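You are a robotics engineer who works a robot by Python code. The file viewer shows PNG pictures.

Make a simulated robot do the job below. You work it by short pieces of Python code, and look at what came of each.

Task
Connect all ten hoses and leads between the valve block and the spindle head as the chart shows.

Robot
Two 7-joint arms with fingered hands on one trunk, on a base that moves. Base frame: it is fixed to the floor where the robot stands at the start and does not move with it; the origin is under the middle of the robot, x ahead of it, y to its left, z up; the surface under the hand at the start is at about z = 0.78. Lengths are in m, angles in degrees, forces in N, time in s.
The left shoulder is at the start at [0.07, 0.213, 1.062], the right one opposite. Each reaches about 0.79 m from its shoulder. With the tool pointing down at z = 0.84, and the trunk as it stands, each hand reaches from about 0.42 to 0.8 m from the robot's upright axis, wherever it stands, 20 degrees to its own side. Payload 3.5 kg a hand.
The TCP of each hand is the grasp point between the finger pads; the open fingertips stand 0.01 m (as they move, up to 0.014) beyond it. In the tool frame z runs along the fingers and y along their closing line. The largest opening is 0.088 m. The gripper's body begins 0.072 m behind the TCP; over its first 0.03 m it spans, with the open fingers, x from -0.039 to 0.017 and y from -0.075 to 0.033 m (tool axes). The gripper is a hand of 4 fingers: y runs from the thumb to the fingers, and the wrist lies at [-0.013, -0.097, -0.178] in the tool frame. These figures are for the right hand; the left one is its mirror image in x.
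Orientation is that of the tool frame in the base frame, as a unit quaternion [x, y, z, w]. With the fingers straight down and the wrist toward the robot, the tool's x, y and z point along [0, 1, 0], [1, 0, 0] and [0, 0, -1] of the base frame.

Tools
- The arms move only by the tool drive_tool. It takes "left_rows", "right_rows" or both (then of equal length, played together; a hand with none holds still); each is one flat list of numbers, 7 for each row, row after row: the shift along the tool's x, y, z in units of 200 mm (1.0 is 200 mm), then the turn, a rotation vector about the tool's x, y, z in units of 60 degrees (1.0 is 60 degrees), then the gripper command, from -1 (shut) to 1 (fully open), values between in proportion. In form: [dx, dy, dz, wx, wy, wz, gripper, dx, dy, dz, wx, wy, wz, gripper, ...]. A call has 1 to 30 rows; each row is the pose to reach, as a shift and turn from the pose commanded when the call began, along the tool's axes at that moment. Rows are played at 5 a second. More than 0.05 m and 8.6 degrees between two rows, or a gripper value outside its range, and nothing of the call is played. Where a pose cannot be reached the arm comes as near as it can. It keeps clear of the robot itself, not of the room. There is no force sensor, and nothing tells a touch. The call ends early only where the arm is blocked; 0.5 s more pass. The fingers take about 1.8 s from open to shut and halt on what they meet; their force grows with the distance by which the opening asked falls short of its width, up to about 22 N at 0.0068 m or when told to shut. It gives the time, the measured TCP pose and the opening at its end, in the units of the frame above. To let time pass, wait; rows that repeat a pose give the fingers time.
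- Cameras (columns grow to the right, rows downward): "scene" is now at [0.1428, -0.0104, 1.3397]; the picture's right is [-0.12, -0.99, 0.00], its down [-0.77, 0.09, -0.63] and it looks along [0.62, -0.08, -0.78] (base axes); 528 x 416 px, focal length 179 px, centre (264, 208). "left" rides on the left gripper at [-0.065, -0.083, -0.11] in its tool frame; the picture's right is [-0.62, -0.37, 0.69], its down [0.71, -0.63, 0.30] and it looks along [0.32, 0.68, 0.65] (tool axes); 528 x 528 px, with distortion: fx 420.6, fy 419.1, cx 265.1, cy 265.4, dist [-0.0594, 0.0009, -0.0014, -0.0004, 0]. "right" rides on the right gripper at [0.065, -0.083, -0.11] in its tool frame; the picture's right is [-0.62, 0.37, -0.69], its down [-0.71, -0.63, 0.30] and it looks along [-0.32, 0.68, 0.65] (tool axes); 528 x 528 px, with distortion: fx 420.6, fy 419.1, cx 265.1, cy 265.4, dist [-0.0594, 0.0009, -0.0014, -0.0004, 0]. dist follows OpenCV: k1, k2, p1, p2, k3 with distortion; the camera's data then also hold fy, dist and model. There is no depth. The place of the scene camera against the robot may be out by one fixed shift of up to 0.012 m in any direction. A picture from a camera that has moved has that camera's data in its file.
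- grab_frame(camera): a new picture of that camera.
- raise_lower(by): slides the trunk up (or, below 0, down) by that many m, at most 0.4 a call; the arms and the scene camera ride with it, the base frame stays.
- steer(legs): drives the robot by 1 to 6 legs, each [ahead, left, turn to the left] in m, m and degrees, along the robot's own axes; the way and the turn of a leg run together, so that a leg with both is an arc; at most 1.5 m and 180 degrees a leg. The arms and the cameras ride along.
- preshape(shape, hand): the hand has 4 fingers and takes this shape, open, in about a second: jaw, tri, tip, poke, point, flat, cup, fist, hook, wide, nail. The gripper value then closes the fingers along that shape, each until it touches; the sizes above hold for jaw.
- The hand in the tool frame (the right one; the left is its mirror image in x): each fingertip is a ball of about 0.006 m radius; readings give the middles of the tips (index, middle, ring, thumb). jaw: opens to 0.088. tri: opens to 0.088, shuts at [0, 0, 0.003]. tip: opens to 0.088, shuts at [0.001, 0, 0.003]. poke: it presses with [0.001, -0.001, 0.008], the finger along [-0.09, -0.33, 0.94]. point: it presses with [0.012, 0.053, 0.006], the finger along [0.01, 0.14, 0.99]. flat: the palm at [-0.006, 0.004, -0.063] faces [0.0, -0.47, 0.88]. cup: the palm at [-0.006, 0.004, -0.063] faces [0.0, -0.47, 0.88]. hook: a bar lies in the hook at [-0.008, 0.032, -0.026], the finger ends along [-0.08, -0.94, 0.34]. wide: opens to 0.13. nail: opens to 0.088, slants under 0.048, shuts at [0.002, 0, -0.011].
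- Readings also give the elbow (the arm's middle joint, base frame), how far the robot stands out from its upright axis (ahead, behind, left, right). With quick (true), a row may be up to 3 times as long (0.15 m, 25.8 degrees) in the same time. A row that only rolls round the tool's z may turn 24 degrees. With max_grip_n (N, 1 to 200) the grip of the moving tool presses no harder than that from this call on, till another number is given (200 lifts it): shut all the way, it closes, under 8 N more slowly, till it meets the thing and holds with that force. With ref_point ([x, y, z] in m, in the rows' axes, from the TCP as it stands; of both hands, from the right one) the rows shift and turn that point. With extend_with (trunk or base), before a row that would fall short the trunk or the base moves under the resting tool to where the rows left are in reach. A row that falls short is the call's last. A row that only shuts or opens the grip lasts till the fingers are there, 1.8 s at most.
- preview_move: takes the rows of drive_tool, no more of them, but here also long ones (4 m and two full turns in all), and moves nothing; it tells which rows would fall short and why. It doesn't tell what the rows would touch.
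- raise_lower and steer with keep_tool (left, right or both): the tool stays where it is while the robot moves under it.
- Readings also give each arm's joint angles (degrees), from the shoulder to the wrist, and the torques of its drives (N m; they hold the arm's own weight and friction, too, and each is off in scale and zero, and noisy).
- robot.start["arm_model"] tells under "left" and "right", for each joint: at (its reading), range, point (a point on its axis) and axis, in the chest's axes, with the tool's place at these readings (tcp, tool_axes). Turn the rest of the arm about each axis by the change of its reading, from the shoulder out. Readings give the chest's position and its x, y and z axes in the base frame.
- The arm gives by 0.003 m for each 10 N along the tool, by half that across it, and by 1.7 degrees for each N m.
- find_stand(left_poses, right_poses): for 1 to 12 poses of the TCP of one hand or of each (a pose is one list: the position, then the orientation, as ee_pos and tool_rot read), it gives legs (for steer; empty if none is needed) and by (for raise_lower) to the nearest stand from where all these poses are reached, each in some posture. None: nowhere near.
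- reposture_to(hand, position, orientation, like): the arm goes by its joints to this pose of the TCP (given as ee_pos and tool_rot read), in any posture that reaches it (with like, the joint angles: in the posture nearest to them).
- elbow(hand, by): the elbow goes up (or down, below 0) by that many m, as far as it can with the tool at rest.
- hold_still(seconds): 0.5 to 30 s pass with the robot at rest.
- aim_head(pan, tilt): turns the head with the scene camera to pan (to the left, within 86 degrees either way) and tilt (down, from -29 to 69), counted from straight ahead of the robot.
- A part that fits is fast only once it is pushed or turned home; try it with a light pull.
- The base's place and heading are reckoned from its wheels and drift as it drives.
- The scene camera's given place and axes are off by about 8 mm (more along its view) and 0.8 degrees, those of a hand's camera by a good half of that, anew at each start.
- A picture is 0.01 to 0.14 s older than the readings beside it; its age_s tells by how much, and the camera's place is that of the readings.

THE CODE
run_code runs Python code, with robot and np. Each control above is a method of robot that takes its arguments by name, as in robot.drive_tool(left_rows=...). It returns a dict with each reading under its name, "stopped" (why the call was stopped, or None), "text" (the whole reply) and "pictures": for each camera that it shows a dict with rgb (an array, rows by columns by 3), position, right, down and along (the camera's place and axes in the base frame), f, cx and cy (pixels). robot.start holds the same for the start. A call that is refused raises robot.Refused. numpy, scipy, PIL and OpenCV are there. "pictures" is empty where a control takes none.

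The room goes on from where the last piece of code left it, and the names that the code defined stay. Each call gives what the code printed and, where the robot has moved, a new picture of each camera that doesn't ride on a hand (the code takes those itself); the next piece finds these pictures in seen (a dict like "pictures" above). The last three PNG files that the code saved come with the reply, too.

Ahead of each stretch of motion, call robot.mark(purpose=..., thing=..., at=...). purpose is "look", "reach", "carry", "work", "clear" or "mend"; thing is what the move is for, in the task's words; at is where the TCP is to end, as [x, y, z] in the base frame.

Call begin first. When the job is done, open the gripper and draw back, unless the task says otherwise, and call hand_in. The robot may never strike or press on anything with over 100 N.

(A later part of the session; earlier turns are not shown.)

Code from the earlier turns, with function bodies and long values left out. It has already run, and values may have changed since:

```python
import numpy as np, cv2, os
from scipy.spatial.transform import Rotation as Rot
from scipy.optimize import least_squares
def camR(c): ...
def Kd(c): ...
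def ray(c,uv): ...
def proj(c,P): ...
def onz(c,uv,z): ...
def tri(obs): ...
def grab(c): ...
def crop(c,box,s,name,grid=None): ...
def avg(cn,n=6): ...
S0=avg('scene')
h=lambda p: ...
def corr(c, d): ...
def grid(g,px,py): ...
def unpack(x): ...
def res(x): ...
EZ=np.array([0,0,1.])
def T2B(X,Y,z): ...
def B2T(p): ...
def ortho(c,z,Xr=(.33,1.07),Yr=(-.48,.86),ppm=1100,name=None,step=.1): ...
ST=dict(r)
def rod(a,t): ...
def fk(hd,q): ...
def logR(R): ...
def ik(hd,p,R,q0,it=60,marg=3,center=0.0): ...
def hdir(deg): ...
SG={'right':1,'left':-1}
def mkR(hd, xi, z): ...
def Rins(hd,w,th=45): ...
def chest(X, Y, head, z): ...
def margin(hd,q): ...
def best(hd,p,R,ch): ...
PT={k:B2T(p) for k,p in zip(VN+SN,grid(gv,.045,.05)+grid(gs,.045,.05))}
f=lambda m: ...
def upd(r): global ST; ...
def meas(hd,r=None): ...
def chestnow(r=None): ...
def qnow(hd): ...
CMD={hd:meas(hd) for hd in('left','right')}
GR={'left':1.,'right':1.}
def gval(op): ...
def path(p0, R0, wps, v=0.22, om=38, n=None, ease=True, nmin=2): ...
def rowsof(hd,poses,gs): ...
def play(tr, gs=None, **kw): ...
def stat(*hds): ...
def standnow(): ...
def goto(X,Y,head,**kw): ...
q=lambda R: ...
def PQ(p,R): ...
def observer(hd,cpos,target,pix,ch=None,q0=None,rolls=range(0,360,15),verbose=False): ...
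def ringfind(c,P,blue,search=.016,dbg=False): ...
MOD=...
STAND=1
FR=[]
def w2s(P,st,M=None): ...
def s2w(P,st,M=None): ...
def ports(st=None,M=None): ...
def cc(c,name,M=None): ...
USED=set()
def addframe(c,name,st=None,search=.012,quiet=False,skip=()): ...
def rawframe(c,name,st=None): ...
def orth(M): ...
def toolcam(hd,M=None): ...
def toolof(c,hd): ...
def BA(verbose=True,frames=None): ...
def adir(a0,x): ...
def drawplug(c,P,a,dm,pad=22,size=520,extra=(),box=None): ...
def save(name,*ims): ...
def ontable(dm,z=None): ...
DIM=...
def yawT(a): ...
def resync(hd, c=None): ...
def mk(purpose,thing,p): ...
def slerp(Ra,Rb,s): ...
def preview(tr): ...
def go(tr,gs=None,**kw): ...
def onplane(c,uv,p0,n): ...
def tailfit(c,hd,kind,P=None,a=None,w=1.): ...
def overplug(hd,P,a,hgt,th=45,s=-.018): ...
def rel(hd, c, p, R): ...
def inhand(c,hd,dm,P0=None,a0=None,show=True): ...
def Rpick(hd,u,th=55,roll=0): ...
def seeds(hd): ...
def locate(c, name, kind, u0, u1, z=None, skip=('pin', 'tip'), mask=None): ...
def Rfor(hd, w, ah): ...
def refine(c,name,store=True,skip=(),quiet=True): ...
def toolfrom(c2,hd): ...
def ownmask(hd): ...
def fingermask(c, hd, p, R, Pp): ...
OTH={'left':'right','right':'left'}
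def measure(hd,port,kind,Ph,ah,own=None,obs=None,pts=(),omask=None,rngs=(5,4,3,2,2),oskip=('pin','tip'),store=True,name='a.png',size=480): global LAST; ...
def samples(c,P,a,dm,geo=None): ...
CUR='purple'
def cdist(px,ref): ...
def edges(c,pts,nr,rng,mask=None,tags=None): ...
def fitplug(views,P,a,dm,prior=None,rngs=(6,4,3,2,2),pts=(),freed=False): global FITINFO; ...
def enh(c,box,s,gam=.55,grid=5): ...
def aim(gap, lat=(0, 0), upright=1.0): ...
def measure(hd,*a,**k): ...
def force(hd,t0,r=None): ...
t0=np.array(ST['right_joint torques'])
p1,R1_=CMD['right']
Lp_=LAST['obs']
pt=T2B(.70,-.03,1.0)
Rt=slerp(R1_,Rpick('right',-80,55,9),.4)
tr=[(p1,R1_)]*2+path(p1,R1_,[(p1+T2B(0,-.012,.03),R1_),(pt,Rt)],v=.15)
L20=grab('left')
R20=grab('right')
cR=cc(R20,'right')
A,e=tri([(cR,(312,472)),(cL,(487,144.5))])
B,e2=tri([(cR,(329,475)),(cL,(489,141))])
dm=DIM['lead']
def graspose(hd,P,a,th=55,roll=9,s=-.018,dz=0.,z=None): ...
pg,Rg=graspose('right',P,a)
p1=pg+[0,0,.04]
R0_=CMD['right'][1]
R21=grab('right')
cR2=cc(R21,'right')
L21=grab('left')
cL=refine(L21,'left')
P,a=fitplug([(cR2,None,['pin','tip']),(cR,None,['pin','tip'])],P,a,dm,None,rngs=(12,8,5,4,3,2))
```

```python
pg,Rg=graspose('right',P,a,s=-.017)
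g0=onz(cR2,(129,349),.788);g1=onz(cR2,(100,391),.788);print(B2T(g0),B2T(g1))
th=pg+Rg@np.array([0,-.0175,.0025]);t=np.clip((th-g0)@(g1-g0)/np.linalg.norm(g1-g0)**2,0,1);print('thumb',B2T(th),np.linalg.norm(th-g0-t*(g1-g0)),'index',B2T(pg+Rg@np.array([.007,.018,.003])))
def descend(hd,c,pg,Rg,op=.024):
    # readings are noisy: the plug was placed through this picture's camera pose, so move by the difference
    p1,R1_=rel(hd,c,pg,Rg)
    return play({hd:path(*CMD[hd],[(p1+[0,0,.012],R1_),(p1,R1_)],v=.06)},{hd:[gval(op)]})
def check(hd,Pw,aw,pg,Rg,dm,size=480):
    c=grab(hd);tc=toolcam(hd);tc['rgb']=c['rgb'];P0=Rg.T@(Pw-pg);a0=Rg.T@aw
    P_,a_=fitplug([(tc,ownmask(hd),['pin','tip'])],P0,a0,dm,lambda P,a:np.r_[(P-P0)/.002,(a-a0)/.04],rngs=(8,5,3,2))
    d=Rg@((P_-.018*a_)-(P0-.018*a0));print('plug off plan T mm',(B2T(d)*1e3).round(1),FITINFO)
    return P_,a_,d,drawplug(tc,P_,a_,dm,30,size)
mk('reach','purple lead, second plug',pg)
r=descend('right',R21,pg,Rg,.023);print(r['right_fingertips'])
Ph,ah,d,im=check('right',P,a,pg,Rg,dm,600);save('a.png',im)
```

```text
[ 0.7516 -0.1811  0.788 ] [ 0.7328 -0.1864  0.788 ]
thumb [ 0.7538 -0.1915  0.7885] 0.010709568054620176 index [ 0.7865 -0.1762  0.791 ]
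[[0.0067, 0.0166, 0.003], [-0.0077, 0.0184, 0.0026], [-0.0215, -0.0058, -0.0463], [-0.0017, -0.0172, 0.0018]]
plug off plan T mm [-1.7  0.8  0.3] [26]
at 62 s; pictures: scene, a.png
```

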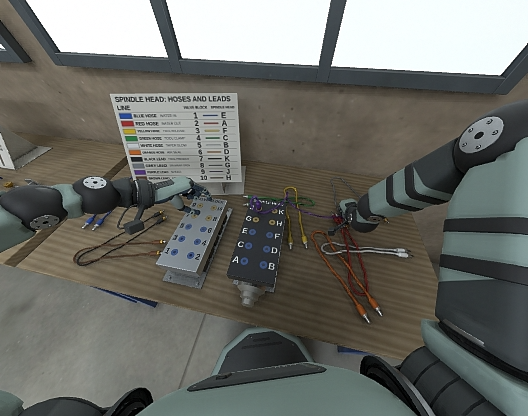

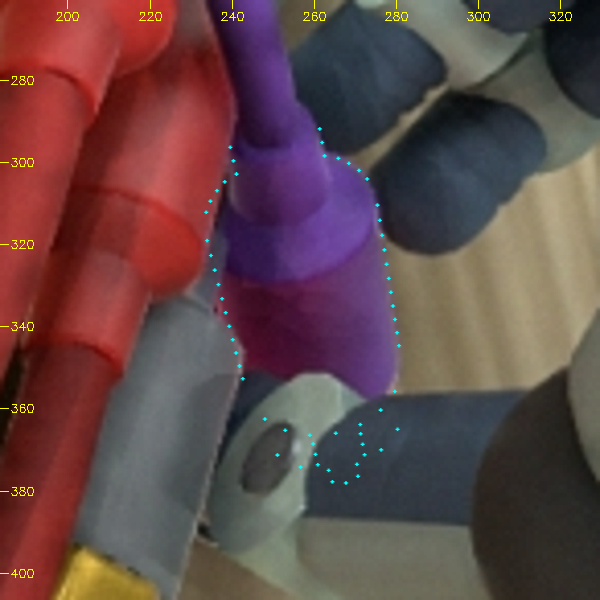

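```python
def close_lift(hd,hgt=.05,n=12,dz=0.):
    p1,R1_=CMD[hd];p1=p1+[0,0,dz]
    r=play({hd:[(p1,R1_)]*2 if dz else [(p1,R1_)]},{hd:[GR[hd],-1] if dz else [-1]},max_grip_n=n)
    r=play({hd:[(p1,R1_)]+path(p1,R1_,[(p1+[0,0,hgt],R1_)],v=.08)});print('opening',r[hd+'_opening'],r[hd+'_fingertips'])
def inhand(c,hd,dm,P0,a0,size=420):
    sg=SG[hd];tc=toolcam(hd);tc['rgb']=c['rgb']
    P_,a_=fitplug([(tc,ownmask(hd),['pin','tip','nut','ring'])],P0,a0,dm,lambda P,a:np.r_[((P-.018*a)[1]+.0012)/.0008,(a[1]-.02)/.04,((P-P0)@a0)/.002],rngs=(8,5,3,2))
    print('axis at grip',((P_-.018*a_)*1e3).round(1),'theta',round(np.degrees(np.arctan2(-a_[0]*sg,a_[2])),1),FITINFO)
    return P_,a_,drawplug(tc,P_,a_,dm,25,size)
mk('carry','purple lead, second plug',pg+[0,0,.06])
close_lift('right',.06)
R22=grab('right');Ph,ah,im=inhand(R22,'right',dm,Ph,ah);save('a.png',im)
def RinsT(hd,w,th=54): return Rins(hd,w,th)
for st in [(.05,.35,0,1.06),(.03,.45,0,1.06),(.03,.55,0,1.06),(.03,.5,15,1.06),(.05,.6,0,1.06),(0,.45,15,1.06),(0,.55,-10,1.06)]:
    ch=chest(*st);g=lambda p,R:f(best('right',p,R,ch)[0])
    print(st,'brown',g(T2B(.54,.455,.79),Rpick('right',-78,55,9)),g(T2B(.5,.445,.79),Rpick('right',-76,55,9)),'black',g(T2B(.63,.49,.79),Rpick('right',-38,55,9)),' | '.join(k+' '+' '.join(g(T2B(*PT[k])+[0,0,.025],RinsT('right',w)) for w in(15,40,65,90)) for k in('9','10','H')))
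```

```text
opening 0.0098 [[0.0066, 0.0091, 0.0039], [-0.0077, 0.0098, 0.0036], [-0.0205, -0.0041, -0.0554], [0.0002, -0.0111, 0.0021]]
axis at grip [ 3.9 -1.9 -0.1] theta 51.8 [27]
(0.05, 0.35, 0, 1.06) brown   -   - black  15 9   3  26  42  54 | 10   9  34  39  54 | H  24  24  36  56
(0.03, 0.45, 0, 1.06) brown   -   - black  28 9  16  40  44  61 | 10  20  38  45  64 | H  33  38  55  59
(0.03, 0.55, 0, 1.06) brown   8   4 black  40 9  26  38  47  64 | 10  35  39  51  64 | H  43  54  55   -
(0.03, 0.5, 15, 1.06) brown   8   4 black  35 9  24  25  34  50 | 10  28  26  36  56 | H  29  37  43  40
(0.05, 0.6, 0, 1.06) brown  11   6 black  36 9  33  34  46  62 | 10  36  38  52  63 | H  46  56  54   -
(0, 0.45, 15, 1.06) brown   6   4 black  42 9  22  34  38  55 | 10  27  32  40  58 | H  28  36  48  51
(0, 0.55, -10, 1.06) brown   8   6 black  28 9  26  50  55  43 | 10  33  56  58  31 | H  53  58  40   -
at 65 s; pictures: scene, a.png
```

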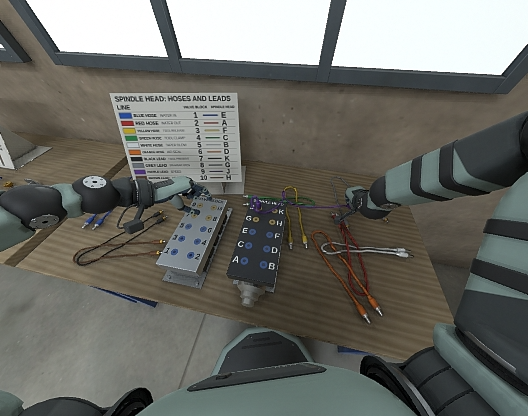

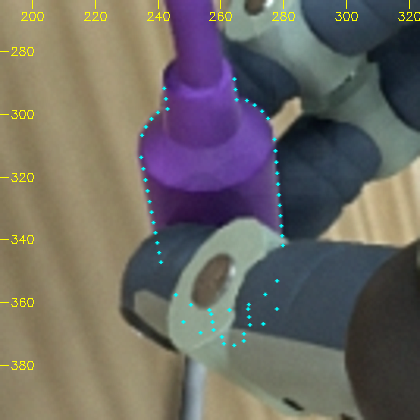

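```python
for st in [(-.03,.5,10,1.06),(-.03,.5,10,1.16),(0,.5,10,1.2),(-.04,.52,0,1.15),(-.05,.5,17.5,1.15),(0,.55,5,1.2),(.03,.5,5,1.24),(-.03,.45,10,1.18)]:
    ch=chest(*st);g=lambda p,R:f(best('right',p,R,ch)[0])
    print(st,'brown',g(T2B(.54,.455,.79),Rpick('right',-78,55,9)),g(T2B(.5,.445,.79),Rpick('right',-76,55,9)),'black',g(T2B(.63,.49,.79),Rpick('right',-38,55,9)),' | '.join(k+' '+' '.join(g(T2B(*PT[k])+[0,0,.025],RinsT('right',w)) for w in(15,40,65,90)) for k in('9','10','H','K')))
for st in [(-.03,.5,10,1.16),(.03,.5,5,1.24)]:
    m,qq=best('right',T2B(.54,.455,.79),Rpick('right',-78,55,9),chest(*st));print(np.degrees(qq).round())
```

```text
(-0.03, 0.5, 10, 1.06) brown  12  10 black  41 9  28  44  52  63 | 10  36  45  55  61 | H  43  53  54   - | K  47  53  50   -
(-0.03, 0.5, 10, 1.16) brown  12  10 black  37 9  28  52  62  55 | 10  36  52  64  47 | H  50  53  57   - | K  61  58  36   -
(0, 0.5, 10, 1.2) brown   9   6 black  37 9  37  49  59  59 | 10  43  50  62  53 | H  47  49  54   - | K  58  63  41   -
(-0.04, 0.52, 0, 1.15) brown  14  10 black  28 9  35  54  58  29 | 10  40  59  61   - | H  62  65  36   - | K  64  53   -   -
(-0.05, 0.5, 17.5, 1.15) brown  17  14 black  45 9  32  49  60  57 | 10  39  50  63  49 | H  49  53  56   - | K  53  49  33   -
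(0, 0.55, 5, 1.2) brown  12   9 black  37 9  43  54  64  46 | 10  51  56  62  34 | H  56  64  36   - | K  68  58   -   -
(0.03, 0.5, 5, 1.24) brown   8   3 black  31 9  35  52  60  56 | 10  41  53  57  49 | H  48  56  48   - | K  59  60  39   -
(-0.03, 0.45, 10, 1.18) brown   8   6 black  31 9  29  56  62  56 | 10  31  54  64  51 | H  47  53  61  23 | K  59  62  50   -
[93. -8. 37. 79. 71. 35. -2.]
[ 66.  -2.  65.  67.  76.  68. -23.]
at 65 s; pictures: none, as the robot has not moved
```

```python
Ri=Rfor('right',60,ah);R0_=CMD['right'][1]
mk('carry','purple lead to port 9',T2B(*PT['9'])+[0,0,.05])
r=go({'right':path(*CMD['right'],[(T2B(.80,-.17,.94),slerp(R0_,Ri,.35)),(T2B(.865,-.15,1.03),Ri)],v=.18)})
Ra=grab('right');La=grab('left')
def newstand():
    global STAND
    MOD['so'][STAND+1]=MOD['so'][STAND].copy();STAND+=1
def relocate(names=('scene',),search=.022):
    # quick planar fit of this stand's offset on the port rings
    for it,se in enumerate((search,.008)):
        n0=len(FR);obs=[]
        for nm in names:
            c=grab(nm);ob=addframe(c,nm,search=se,quiet=True);obs.append((cc(c,nm),ob,.3 if nm=='scene' else .7))
        o0=MOD['so'][STAND].copy()
        def res(x):
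            MOD['so'][STAND]=o0+[x[0],x[1],0,0,0,x[2]];P=ports()
            return np.concatenate([(proj(c,P[k])-ob[k])/sg for c,ob,sg in obs for k in ob]+[x/[.02,.02,.02]])
        s=least_squares(res,np.zeros(3),loss='cauchy',f_scale=2,x_scale=.001);res(s.x)
        if it==0: del FR[n0:]
    print('stand',np.round(standnow(),3),'offset',(MOD['so'][STAND]*1e3).round(1),[list(o[1]) for o in obs],'res',np.abs(s.fun).max().round(1))
r=goto(-.04,.48,17.5);newstand();stat()
relocate(('scene',))
S23=grab('scene');R23=grab('right')
save('a.png',crop(Ra,(0,0,528,528),1,None),crop(R23,(0,0,528,528),1,None),crop(S23,(270,110,420,230),4.4,None))
```

```text
left T [0.3674 0.7363 0.979 ] err mm [0. 0. 0.] deg 0.0 open 0.033 q [137.3, 62.7, 44.7, 120.5, 13.4, -17.4, -63.8] elb [-0.    0.98  1.16]
right T [0.6511 0.3335 1.0309] err mm [0. 0. 0.] deg 0.0 open 0.0099 q [159.6, 43.0, 5.9, 103.6, 14.1, 7.0, 26.7] elb [0.25 0.14 1.26]
stand [-0.042  0.484 17.1    1.061] offset [-3.7 -1.9  0.1  0.   0.1  4.3] [['1', '2', '3', 'A', 'B', 'C', 'D', 'E', 'F', 'H']] res 0.5
at 72 s; pictures: scene, a.png
```

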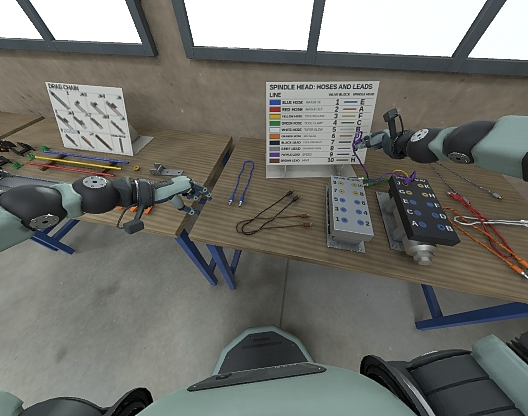

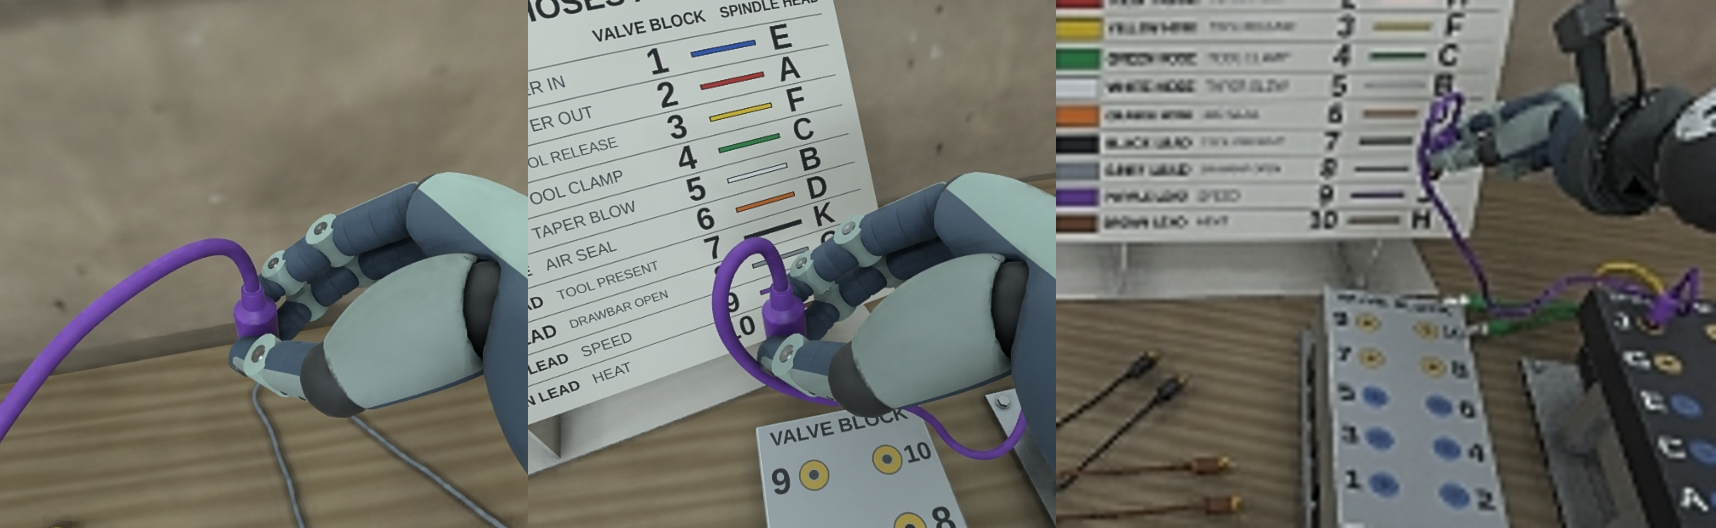

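```python
for a_,b_ in[((250.3,75.8),(380,81)),((142.3,76.3),(265,81))]:
    c2=cc(S23,'scene');c2['position']=s2w(c2['position'],STAND);print(B2T(tri([(cc(S0,'scene'),a_),(c2,b_)])[0]))
def obspose(hd,target,az,dist=.29,el=30,pix=None,verbose=False):
    cp=target+dist*(hdir(az)*np.cos(np.radians(el))+EZ*np.sin(np.radians(el)))
    return observer(hd,cp,target,pix or((395,235) if hd=='left' else (135,235)),verbose=verbose)
def hover(hd,port,w,Ph,ah,dm,gap=.02):
    R=Rfor(hd,w,ah);return ports()[port]+[0,0,dm[0]+gap]-R@Ph,R
Q=ports()['9'];ph,Ri=hover('right','9',45,Ph,ah,dm);po,Ro=obspose('left',Q+[0,0,.015],128);print(B2T(po))
Rm=Rfor('right',40,ah)
mk('carry','purple lead to port 9',ph)
pr=path(*CMD['right'],[(T2B(.725,.325,1.0),Rm),(T2B(.732,.325,.935),Rm),(ph+T2B(.02,0,.008),Ri),(ph,Ri)],v=.11)
r=go({'right':pr,'left':path(*CMD['left'],[(po,Ro)],n=len(pr))});stat()
Ph,ah=measure('right','9','lead',Ph,ah,rngs=(7,5,4,3,2,2))
save('b.png',LAST['obs']['rgb'],LAST['own']['rgb'])
```

```text
[0.9644 0.2545 1.1142]
[0.8842 0.6747 1.1122]
[0.5893 0.4656 0.9075]
left T [0.5904 0.4666 0.9088] err mm [1.1 1.  1.3] deg 0.25 open 0.033 q [95.6, -1.1, 65.2, 54.6, 3.7, -19.5, -14.6] elb [0.26 0.76 1.08]
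right T [0.6594 0.3274 0.9039] err mm [-1.2  1.4 -0.5] deg 0.21 open 0.0099 q [138.9, 37.7, 8.4, 106.7, 16.2, 32.3, 44.0] elb [0.32 0.18 1.22]
right ['7', '8', '9'] shift [ 1.  -0.7  0.   0.9  0.5 -0.3] res 0.05
left ['5', '7', '8', '9', '10'] shift [ 1.1  0.4  0.1  0.1  0.7 -0.3] res 0.15
tip-port T mm [ 1.5 -1.1 16.8] tilt T deg [0.5 0.4] in hand [-10.8   0.7  13.4] [-0.779  0.03   0.627]
[28, 24]
at 76 s; pictures: scene, a.png, b.png
```

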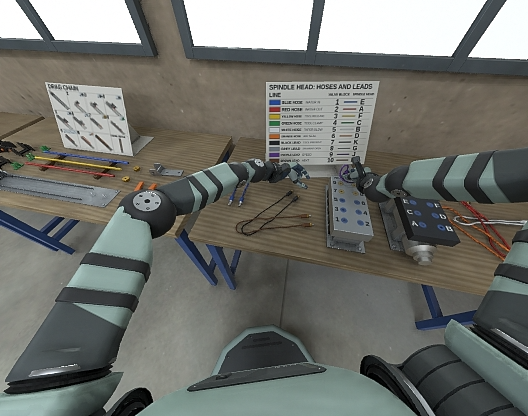

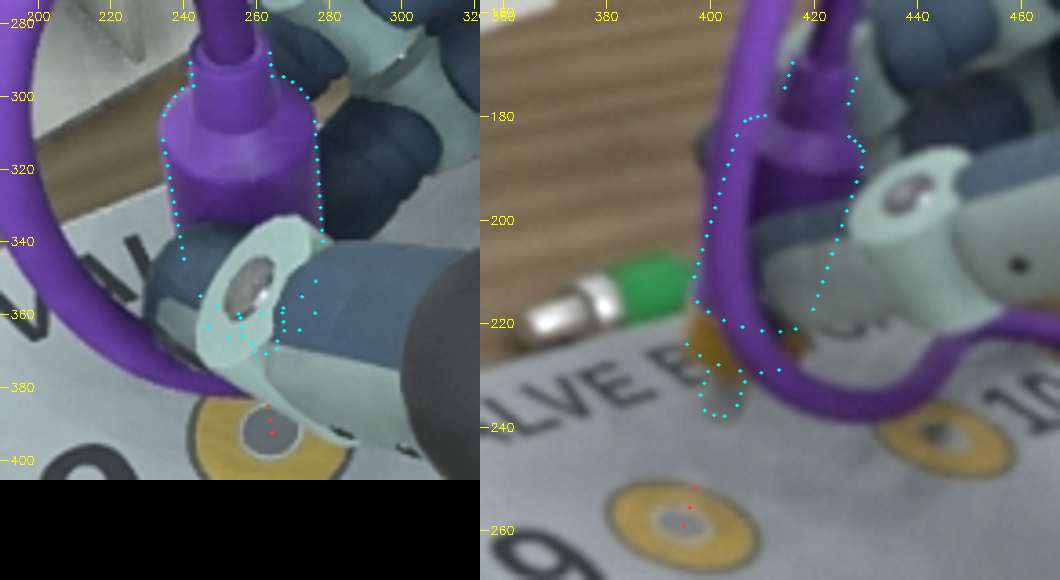

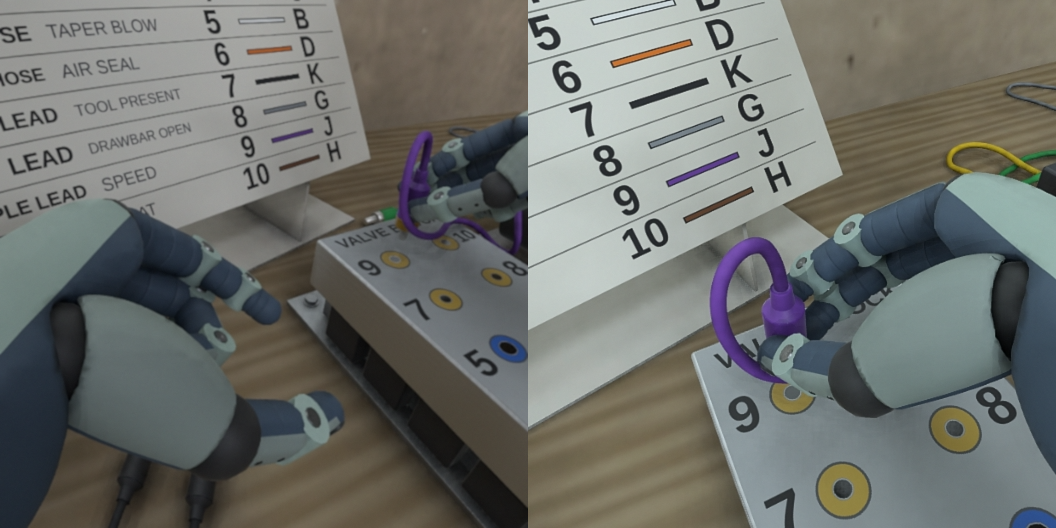

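```python
def start_in(hd,port,kind,depth=.005,**kw):
    global Ph,ah,t0
    t0=np.array(ST[hd+'_joint torques'])
    p1,R1_=aim(.003);p2,_=aim(-depth);mk('work',CUR+' '+kind+' into port '+port,p2)
    r=play({hd:path(*CMD[hd],[(p1,R1_)],n=3)+path(p1,R1_,[(p2,R1_)],n=3)});print('F',force(hd,t0),r[hd+'_opening'])
    Ph,ah=measure(hd,port,kind,Ph,ah,rngs=(5,4,3,2,2),**kw)
start_in('right','9','lead')
```

```text
F [ 0.9 -1.3  4.3] 0.01
right ['7', '8'] shift [ 0.4 -0.3 -0.   0.3  0.2 -0.4] res 0.025
left ['5', '7', '8', '9'] shift [0.9 0.5 0.  0.1 1.7 1.4] res 0.1
tip-port T mm [ 1.3 -0.7 -1.9] tilt T deg [ 1.2 -0.6] in hand [-10.4   0.8  13. ] [-0.777  0.048  0.628]
[28, 23]
at 78 s; pictures: scene, a.png
```

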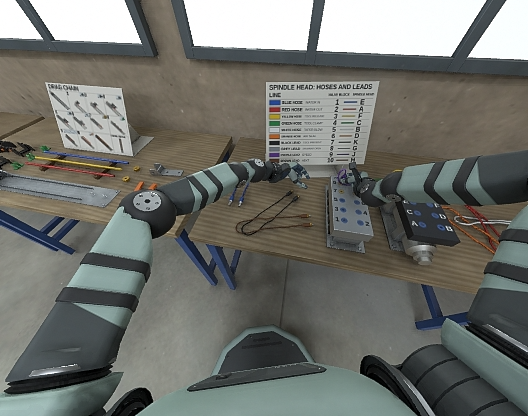

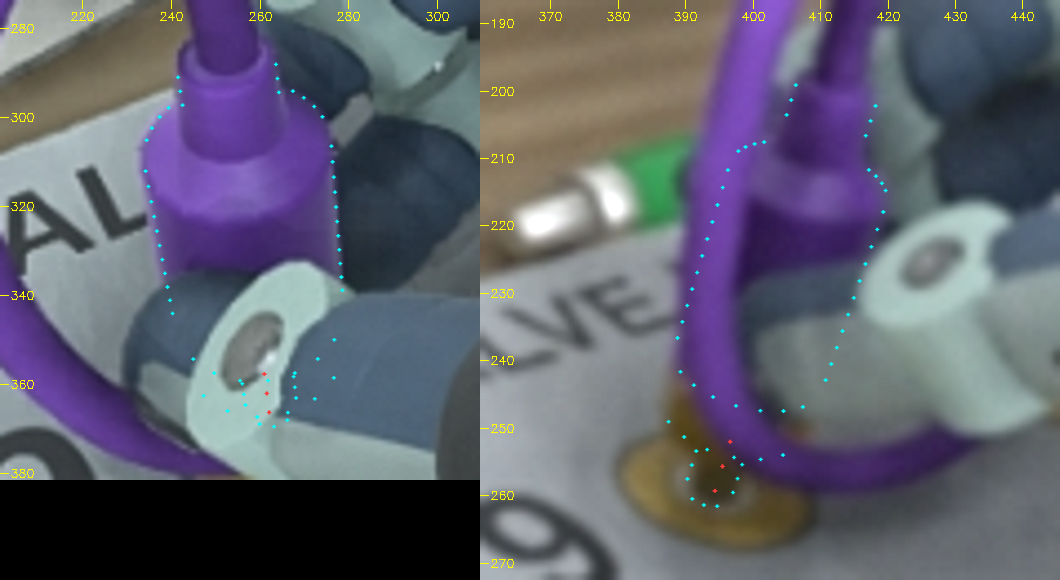

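```python
def press(hd,port,kind,d,n=18,**kw):
    global Ph,ah
    p1,R1_=CMD[hd];mk('work',CUR+' '+kind+' home in port '+port,p1-[0,0,d])
    r=play({hd:path(p1,R1_,[(p1-[0,0,d],R1_)],n=max(2,int(d/.003)+1),ease=False)},max_grip_n=n);print('F',force(hd,t0),r[hd+'_opening'],r[hd+'_fingertips'][::3])
    # start the fit from the port's axis
    Ph,ah=measure(hd,port,kind,Ph+ah*-.001,ah,rngs=(6,5,4,3,2,2),store=False,**kw);print('give',(B2T(LAST['p']-CMD[hd][0])*1e3).round(1))
press('right','9','lead',.015)
```

```text
F [-3.3 -3.2 15. ] 0.008 [[0.0064, 0.0103, 0.0029], [0.0026, -0.0113, 0.0027]]
right ['7'] shift [ 0.3  0.1 -0.1 -0.1  0.3 -0.1] res 0.0
left ['5', '7', '8'] shift [ 0.   0.7  0.8 -1.   0.1  1.4] res 0.1
tip-port T mm [-0.8 -0.1 -8.1] tilt T deg [-3.8 -0.9] in hand [-8.3 -0.6 11.3] [-0.824 -0.012  0.567]
[29, 20]
give [-0.6 -1.6  7.2]
at 79 s; pictures: scene, a.png
```

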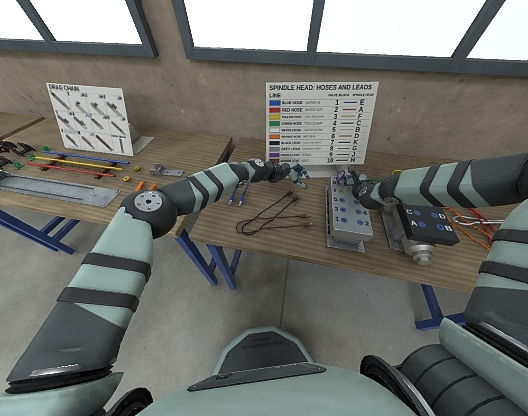

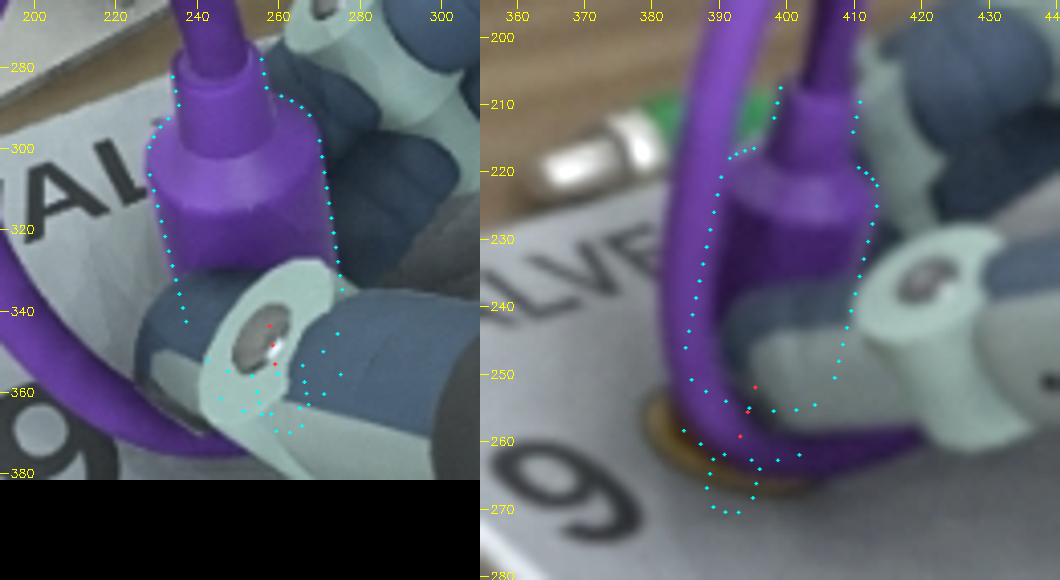

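```python
GH=lambda hd,ah,s=-.019: np.array([.0008*SG[hd],-.0012,.0032])-s*ah   # nut face in the hand for a grip at s
def seatpose(hd,port,s=-.02,depth=.0092):
    # command that would hold an upright plug at 'depth' with the grip at s, unloaded
    L=LAST;a_h=np.array([-.819*SG[hd],.02,.574]);a_h/=np.linalg.norm(a_h)
    w=yawT(L['R'][:,2]);R=Rfor(hd,w,a_h);p=L['Q']+[0,0,DIM['lead'][0]-depth]-R@GH(hd,a_h,s);return p,R,a_h
p1,R1_,ah=seatpose('right','9',-.02,.0083);Ph=GH('right',ah,-.02)
print(B2T(p1-CMD['right'][0])*1e3,B2T(p1-LAST['p'])*1e3,np.degrees(Rot.from_matrix(R1_@CMD['right'][1].T).as_rotvec()))
mk('work','purple lead home in port 9',p1)
pa=CMD['right'][0]+[0,0,.006]
tr=[(pa,CMD['right'][1])]*2+path(pa,CMD['right'][1],[(p1,R1_)],n=3)
r=play({'right':tr},{'right':[-1,gval(.021)]});t0=np.array(ST['right_joint torques'])
Ph,ah=measure('right','9','lead',Ph,ah,store=False)
```

```text
[ 0.3268 -1.3594 14.74  ] [0.9298 0.2861 7.5158] [ 1.3557 -3.5394  0.1858]
right ['7', '8'] shift [ 0.5  0.3  0.2 -0.2 -0.2 -0.8] res 0.025
left ['5', '7', '8'] shift [ 0.5 -1.1  1.2  0.9  1.   0.3] res 0.1
tip-port T mm [ 1.5 -0.1 -8.2] tilt T deg [ 2.4 -2.7] in hand [-12.8  -0.8  15.6] [-0.819  0.088  0.566]
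[33, 28]
at 81 s; pictures: scene, a.png
```

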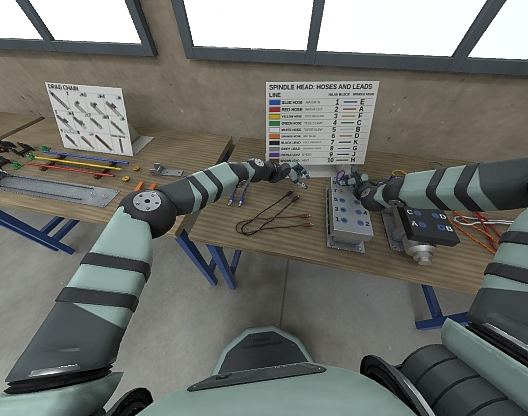

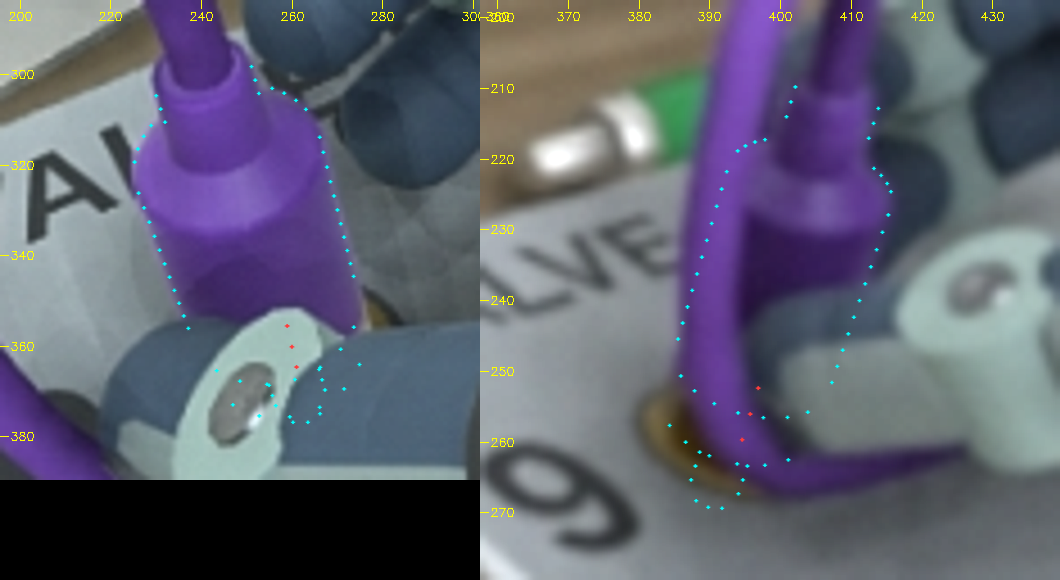

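```python
r=play({'right':[CMD['right']]*2},{'right':[-1]},max_grip_n=18)
Ph=Ph+0;ah=np.array([-.819,.03,.574]);ah/=np.linalg.norm(ah)
press('right','9','lead',.0125)
```

```text
F [-4.9 -3.1 18.1] 0.0074 [[0.009, 0.0091, 0.0021], [0.0017, -0.0108, 0.0025]]
right ['7', '8'] shift [ 0.5 -0.   0.3  0.1  0.2 -0.1] res 0.025
left ['5', '7', '8'] shift [ 0.5  1.1 -0.1 -1.5  1.5  0.6] res 0.05
tip-port T mm [ 1.6 -0.8 -8.5] tilt T deg [ 0.7 -1.8] in hand [-11.6   0.6  13.7] [-0.836  0.047  0.547]
[25, 26]
give [-0.8 -0.6  8.4]
at 84 s; pictures: scene, a.png
```

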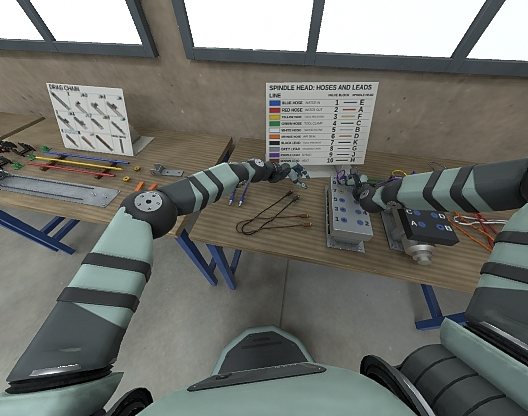

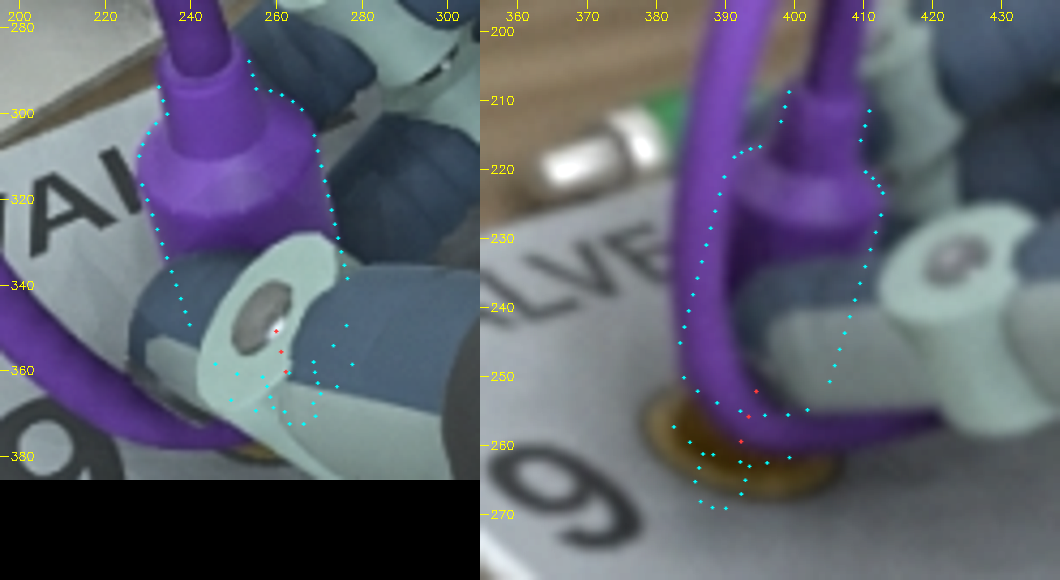

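```python
def measure(hd,port,kind,Ph,ah,own=None,obs=None,pts=(),omask=None,rngs=(7,5,4,3,2,2),oskip=('pin','tip'),store=True,name='a.png',size=400,inhole=None):
    global LAST
    dm=DIM[kind];own=own or grab(hd);obs=obs or grab(OTH[hd])
    co=refine(own,hd,store);cb=refine(obs,OTH[hd],store);p,R=toolfrom(co,hd);Q=ports()[port]
    P0=p+R@Ph;a0=R@ah
    if inhole is not None:
        a0=-EZ;P0=Q+[0,0,inhole];oskip=('pin','tip')
        pr=lambda P,a:np.r_[(P+a*(Q[2]-P[2])/a[2]-Q)[:2]/.0002,(P[2]-P0[2])/.004,(a-a0)/.04]
    else: pr=lambda P,a:np.r_[(P-P0)/.003,(a-a0)/.06,((R.T@(P-.018*a-p))[1]+.0012)/.001]
    fm=fingermask(cb,hd,p,R,P0-.018*a0);m2=fm if omask is None else (lambda uv:fm(uv)|omask(uv))
    P,a=fitplug([(co,ownmask(hd),['pin','tip','nut','ring']),(cb,m2,list(oskip))],P0,a0,dm,pr,rngs=rngs,pts=[(cb,s,np.array(uv),sg) for s,uv,sg in pts])
    tip=P+a*dm[0]
    print('tip-port T mm',(B2T(tip-Q)*1e3).round(1),'nut gap',round((P[2]-Q[2])*1e3,1),'tilt',np.degrees(B2T(a)[:2]).round(1),'in hand',(R.T@(P-p)*1e3).round(1),(R.T@a).round(3),FITINFO)
    LAST=dict(own=own,obs=obs,co=co,cb=cb,p=p,R=R,P=P,a=a,Q=Q,hd=hd,dm=dm,cmd=CMD[hd])
    ex=[Q]
    if name:save(name,drawplug(co,P,a,dm,14,size,extra=ex),drawplug(cb,P,a,dm,12,size+100,extra=ex))
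    return R.T@(P-p),R.T@a
def refine(c,name,store=True,skip=(),quiet=True):
    ob=addframe(c,name,quiet=True,skip=skip,search=.007)
    if not store:FR.pop()
    c2=cc(c,name);P=ports();ks=list(ob)
    if not ks: print(name,'no rings',end=' ');return c2
    PP=np.array([P[k] for k in ks]);uv=np.array([ob[k] for k in ks])
    s=least_squares(lambda x:np.r_[(proj(corr(c2,x),PP).reshape(-1,2)-uv).ravel()/.25,x[:3]/.0012,x[3:]/.003],np.zeros(6),loss='soft_l1',x_scale=.001)
    print(name[0]+':'+','.join(ks),'%.1fmm/%.1fpx'%(np.linalg.norm(s.x[:3])*1e3,np.abs(s.fun[:-6]).max()/4),end=' ')
    return corr(c2,s.x)
measure('right','9','lead',Ph,ah,LAST['own'],LAST['obs'],store=False,inhole=.001,name=None)
def pull(hd,port,kind,up=.004):
    p1,R1_=CMD[hd];p2=np.r_[p1[:2],LAST['p'][2]+.0015+up];mk('work',CUR+' '+kind+' in port '+port+', light pull',p2)
    r=play({hd:path(p1,R1_,[(p2,R1_)],n=3)});print('pull F',force(hd,t0))
    measure(hd,port,kind,Ph,ah,store=False,inhole=.001)
pull('right','9','lead',.003)
```

```text
r:7,8 0.6mm/0.0px l:5,7,8 1.2mm/0.1px tip-port T mm [-0.1 -0.1 -8.2] nut gap 1.7 tilt [-2.  -0.7] in hand [-11.7  -0.7  13.1] [-0.848  0.001  0.529] [25, 23]
pull F [-0.   0.5 -3.6]
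r:7,8 1.3mm/0.0px l:5,7,8 1.2mm/0.1px tip-port T mm [-0.1  0.1 -8.6] nut gap 1.4 tilt [-1.7  0.2] in hand [-12.8  -0.4  14.7] [-0.829  0.003  0.559] [24, 26]
at 85 s; pictures: scene, a.png
```

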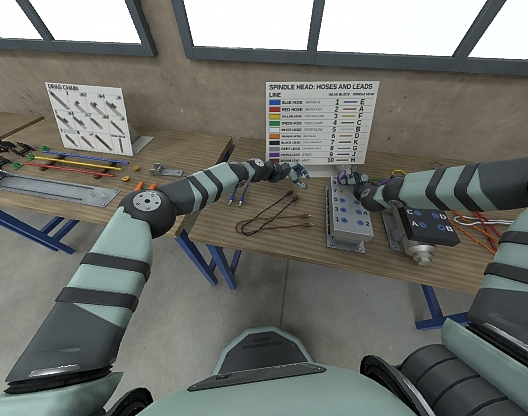

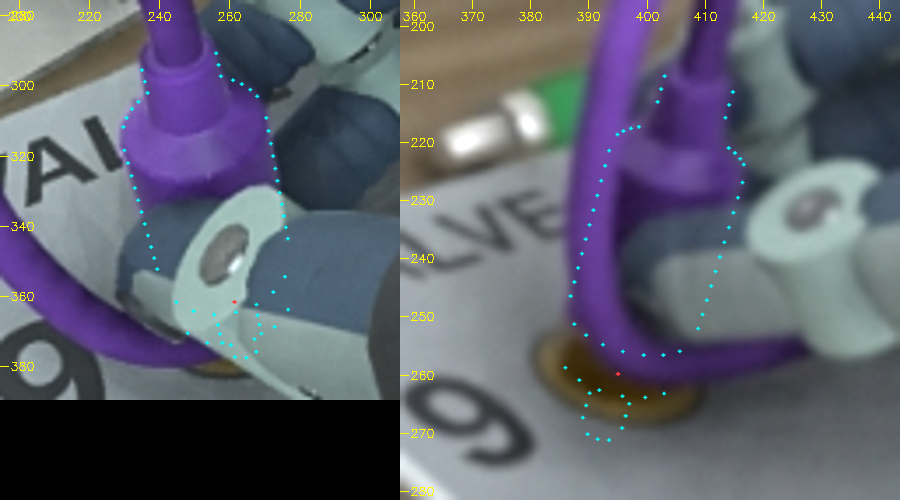

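```python
def release(hd,port,up=.05,back=.02,op=.026,nxt=None):
    USED.add(port);p1,R1_=CMD[hd];w=hdir(yawT(R1_[:,2]));p2=p1+[0,0,up]-w*back
    mk('clear',CUR+' plug in port '+port,p2)
    return play({hd:[(p1,R1_)]*2+path(p1,R1_,[(p1+[0,0,.02]-w*back*.6,R1_),(p2,R1_)],v=.1)},{hd:[gval(op)]})
def seat(port,kind,cams=('left','right'),name='a.png',size=450,pad=25,mask=None):
    dm=DIM[kind];Q=ports()[port];V=[]
    for nm in cams:
        c=grab(nm);c2=refine(c,nm);u=proj(c2,Q)
        if (Q-c2['position'])@c2['along']>0 and 0<u[0]<528 and 0<u[1]<540:V.append(c2)
    P,a=fitplug([(c,mask,['pin','tip']) for c in V],Q+[0,0,.001],-EZ,dm,lambda P,a:np.r_[(P-Q)[:2]/.0002,(P[2]-Q[2])/.004,(a+EZ)/.04],rngs=(4,3,2,2))
    print(port,'nut gap',round((P[2]-Q[2])*1e3,1),'tilt',np.degrees(B2T(a)[:2]).round(1),FITINFO)
    if name:save(name,*[drawplug(c,P,a,dm,pad,size,extra=[Q]) for c in V])
    return V
r=release('right','9',.05,.03);V=seat('9','lead',size=600,pad=35)
```

```text
l:5,7,8,10 1.2mm/0.1px r:7,8 0.5mm/0.0px 9 nut gap 1.3 tilt [-1.9 -0.2] [37, 36]
at 88 s; pictures: scene, a.png
```

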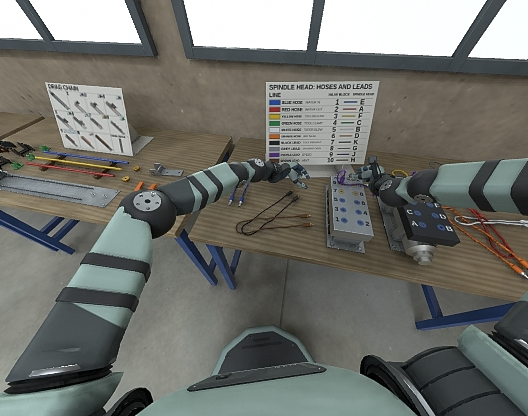

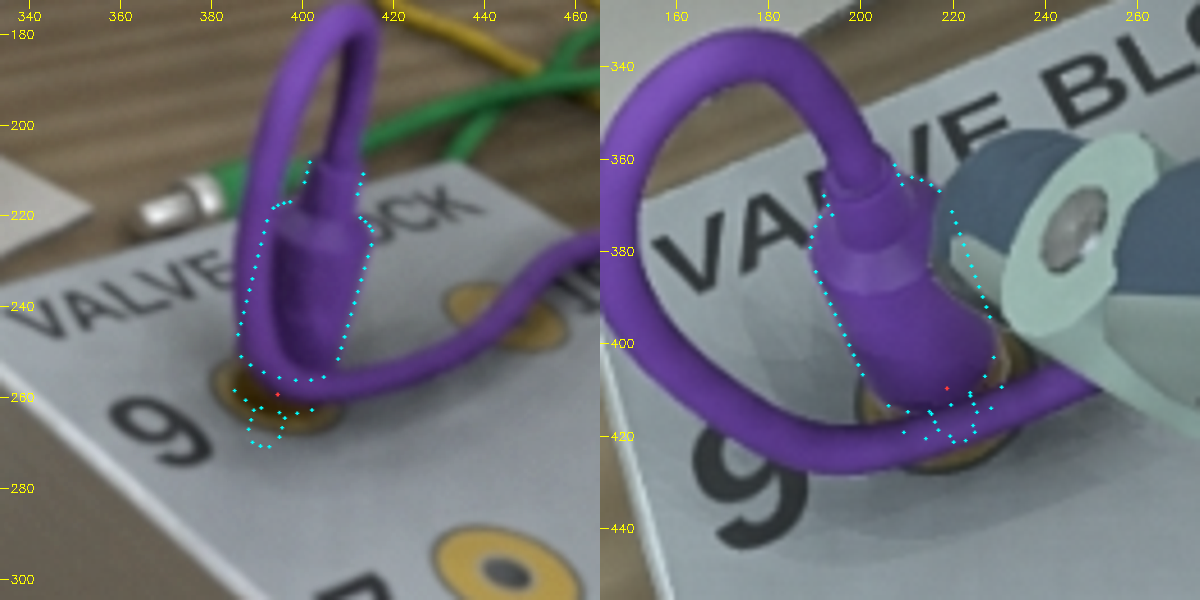

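```python
BA()
L24=grab('left');R24=grab('right');S24=grab('scene')
save('a.png',crop(L24,(330,150,528,330),3.2,None,20),crop(R24,(130,300,528,528),2.5,None,20))
crop(S24,(225,150,425,255),6,'b.png',10)
```

```text
cost 28.8 415 L [-0.9 -1.6  6.2  2.7 -4.2  2.2] R [-4.7  3.8  1.  -7.9 -2.4 -0.5] sdR [0.5 0.5 0.7 2.3 2.3 1.9]
z 0.8593 0.8955 0.7812 sd [0.8 0.8 1.7] pitch 0.0441 0.05015 so [-2.9 -1.7  0.1  0.1  0.1  4.6]
at 88 s; pictures: a.png, b.png
```

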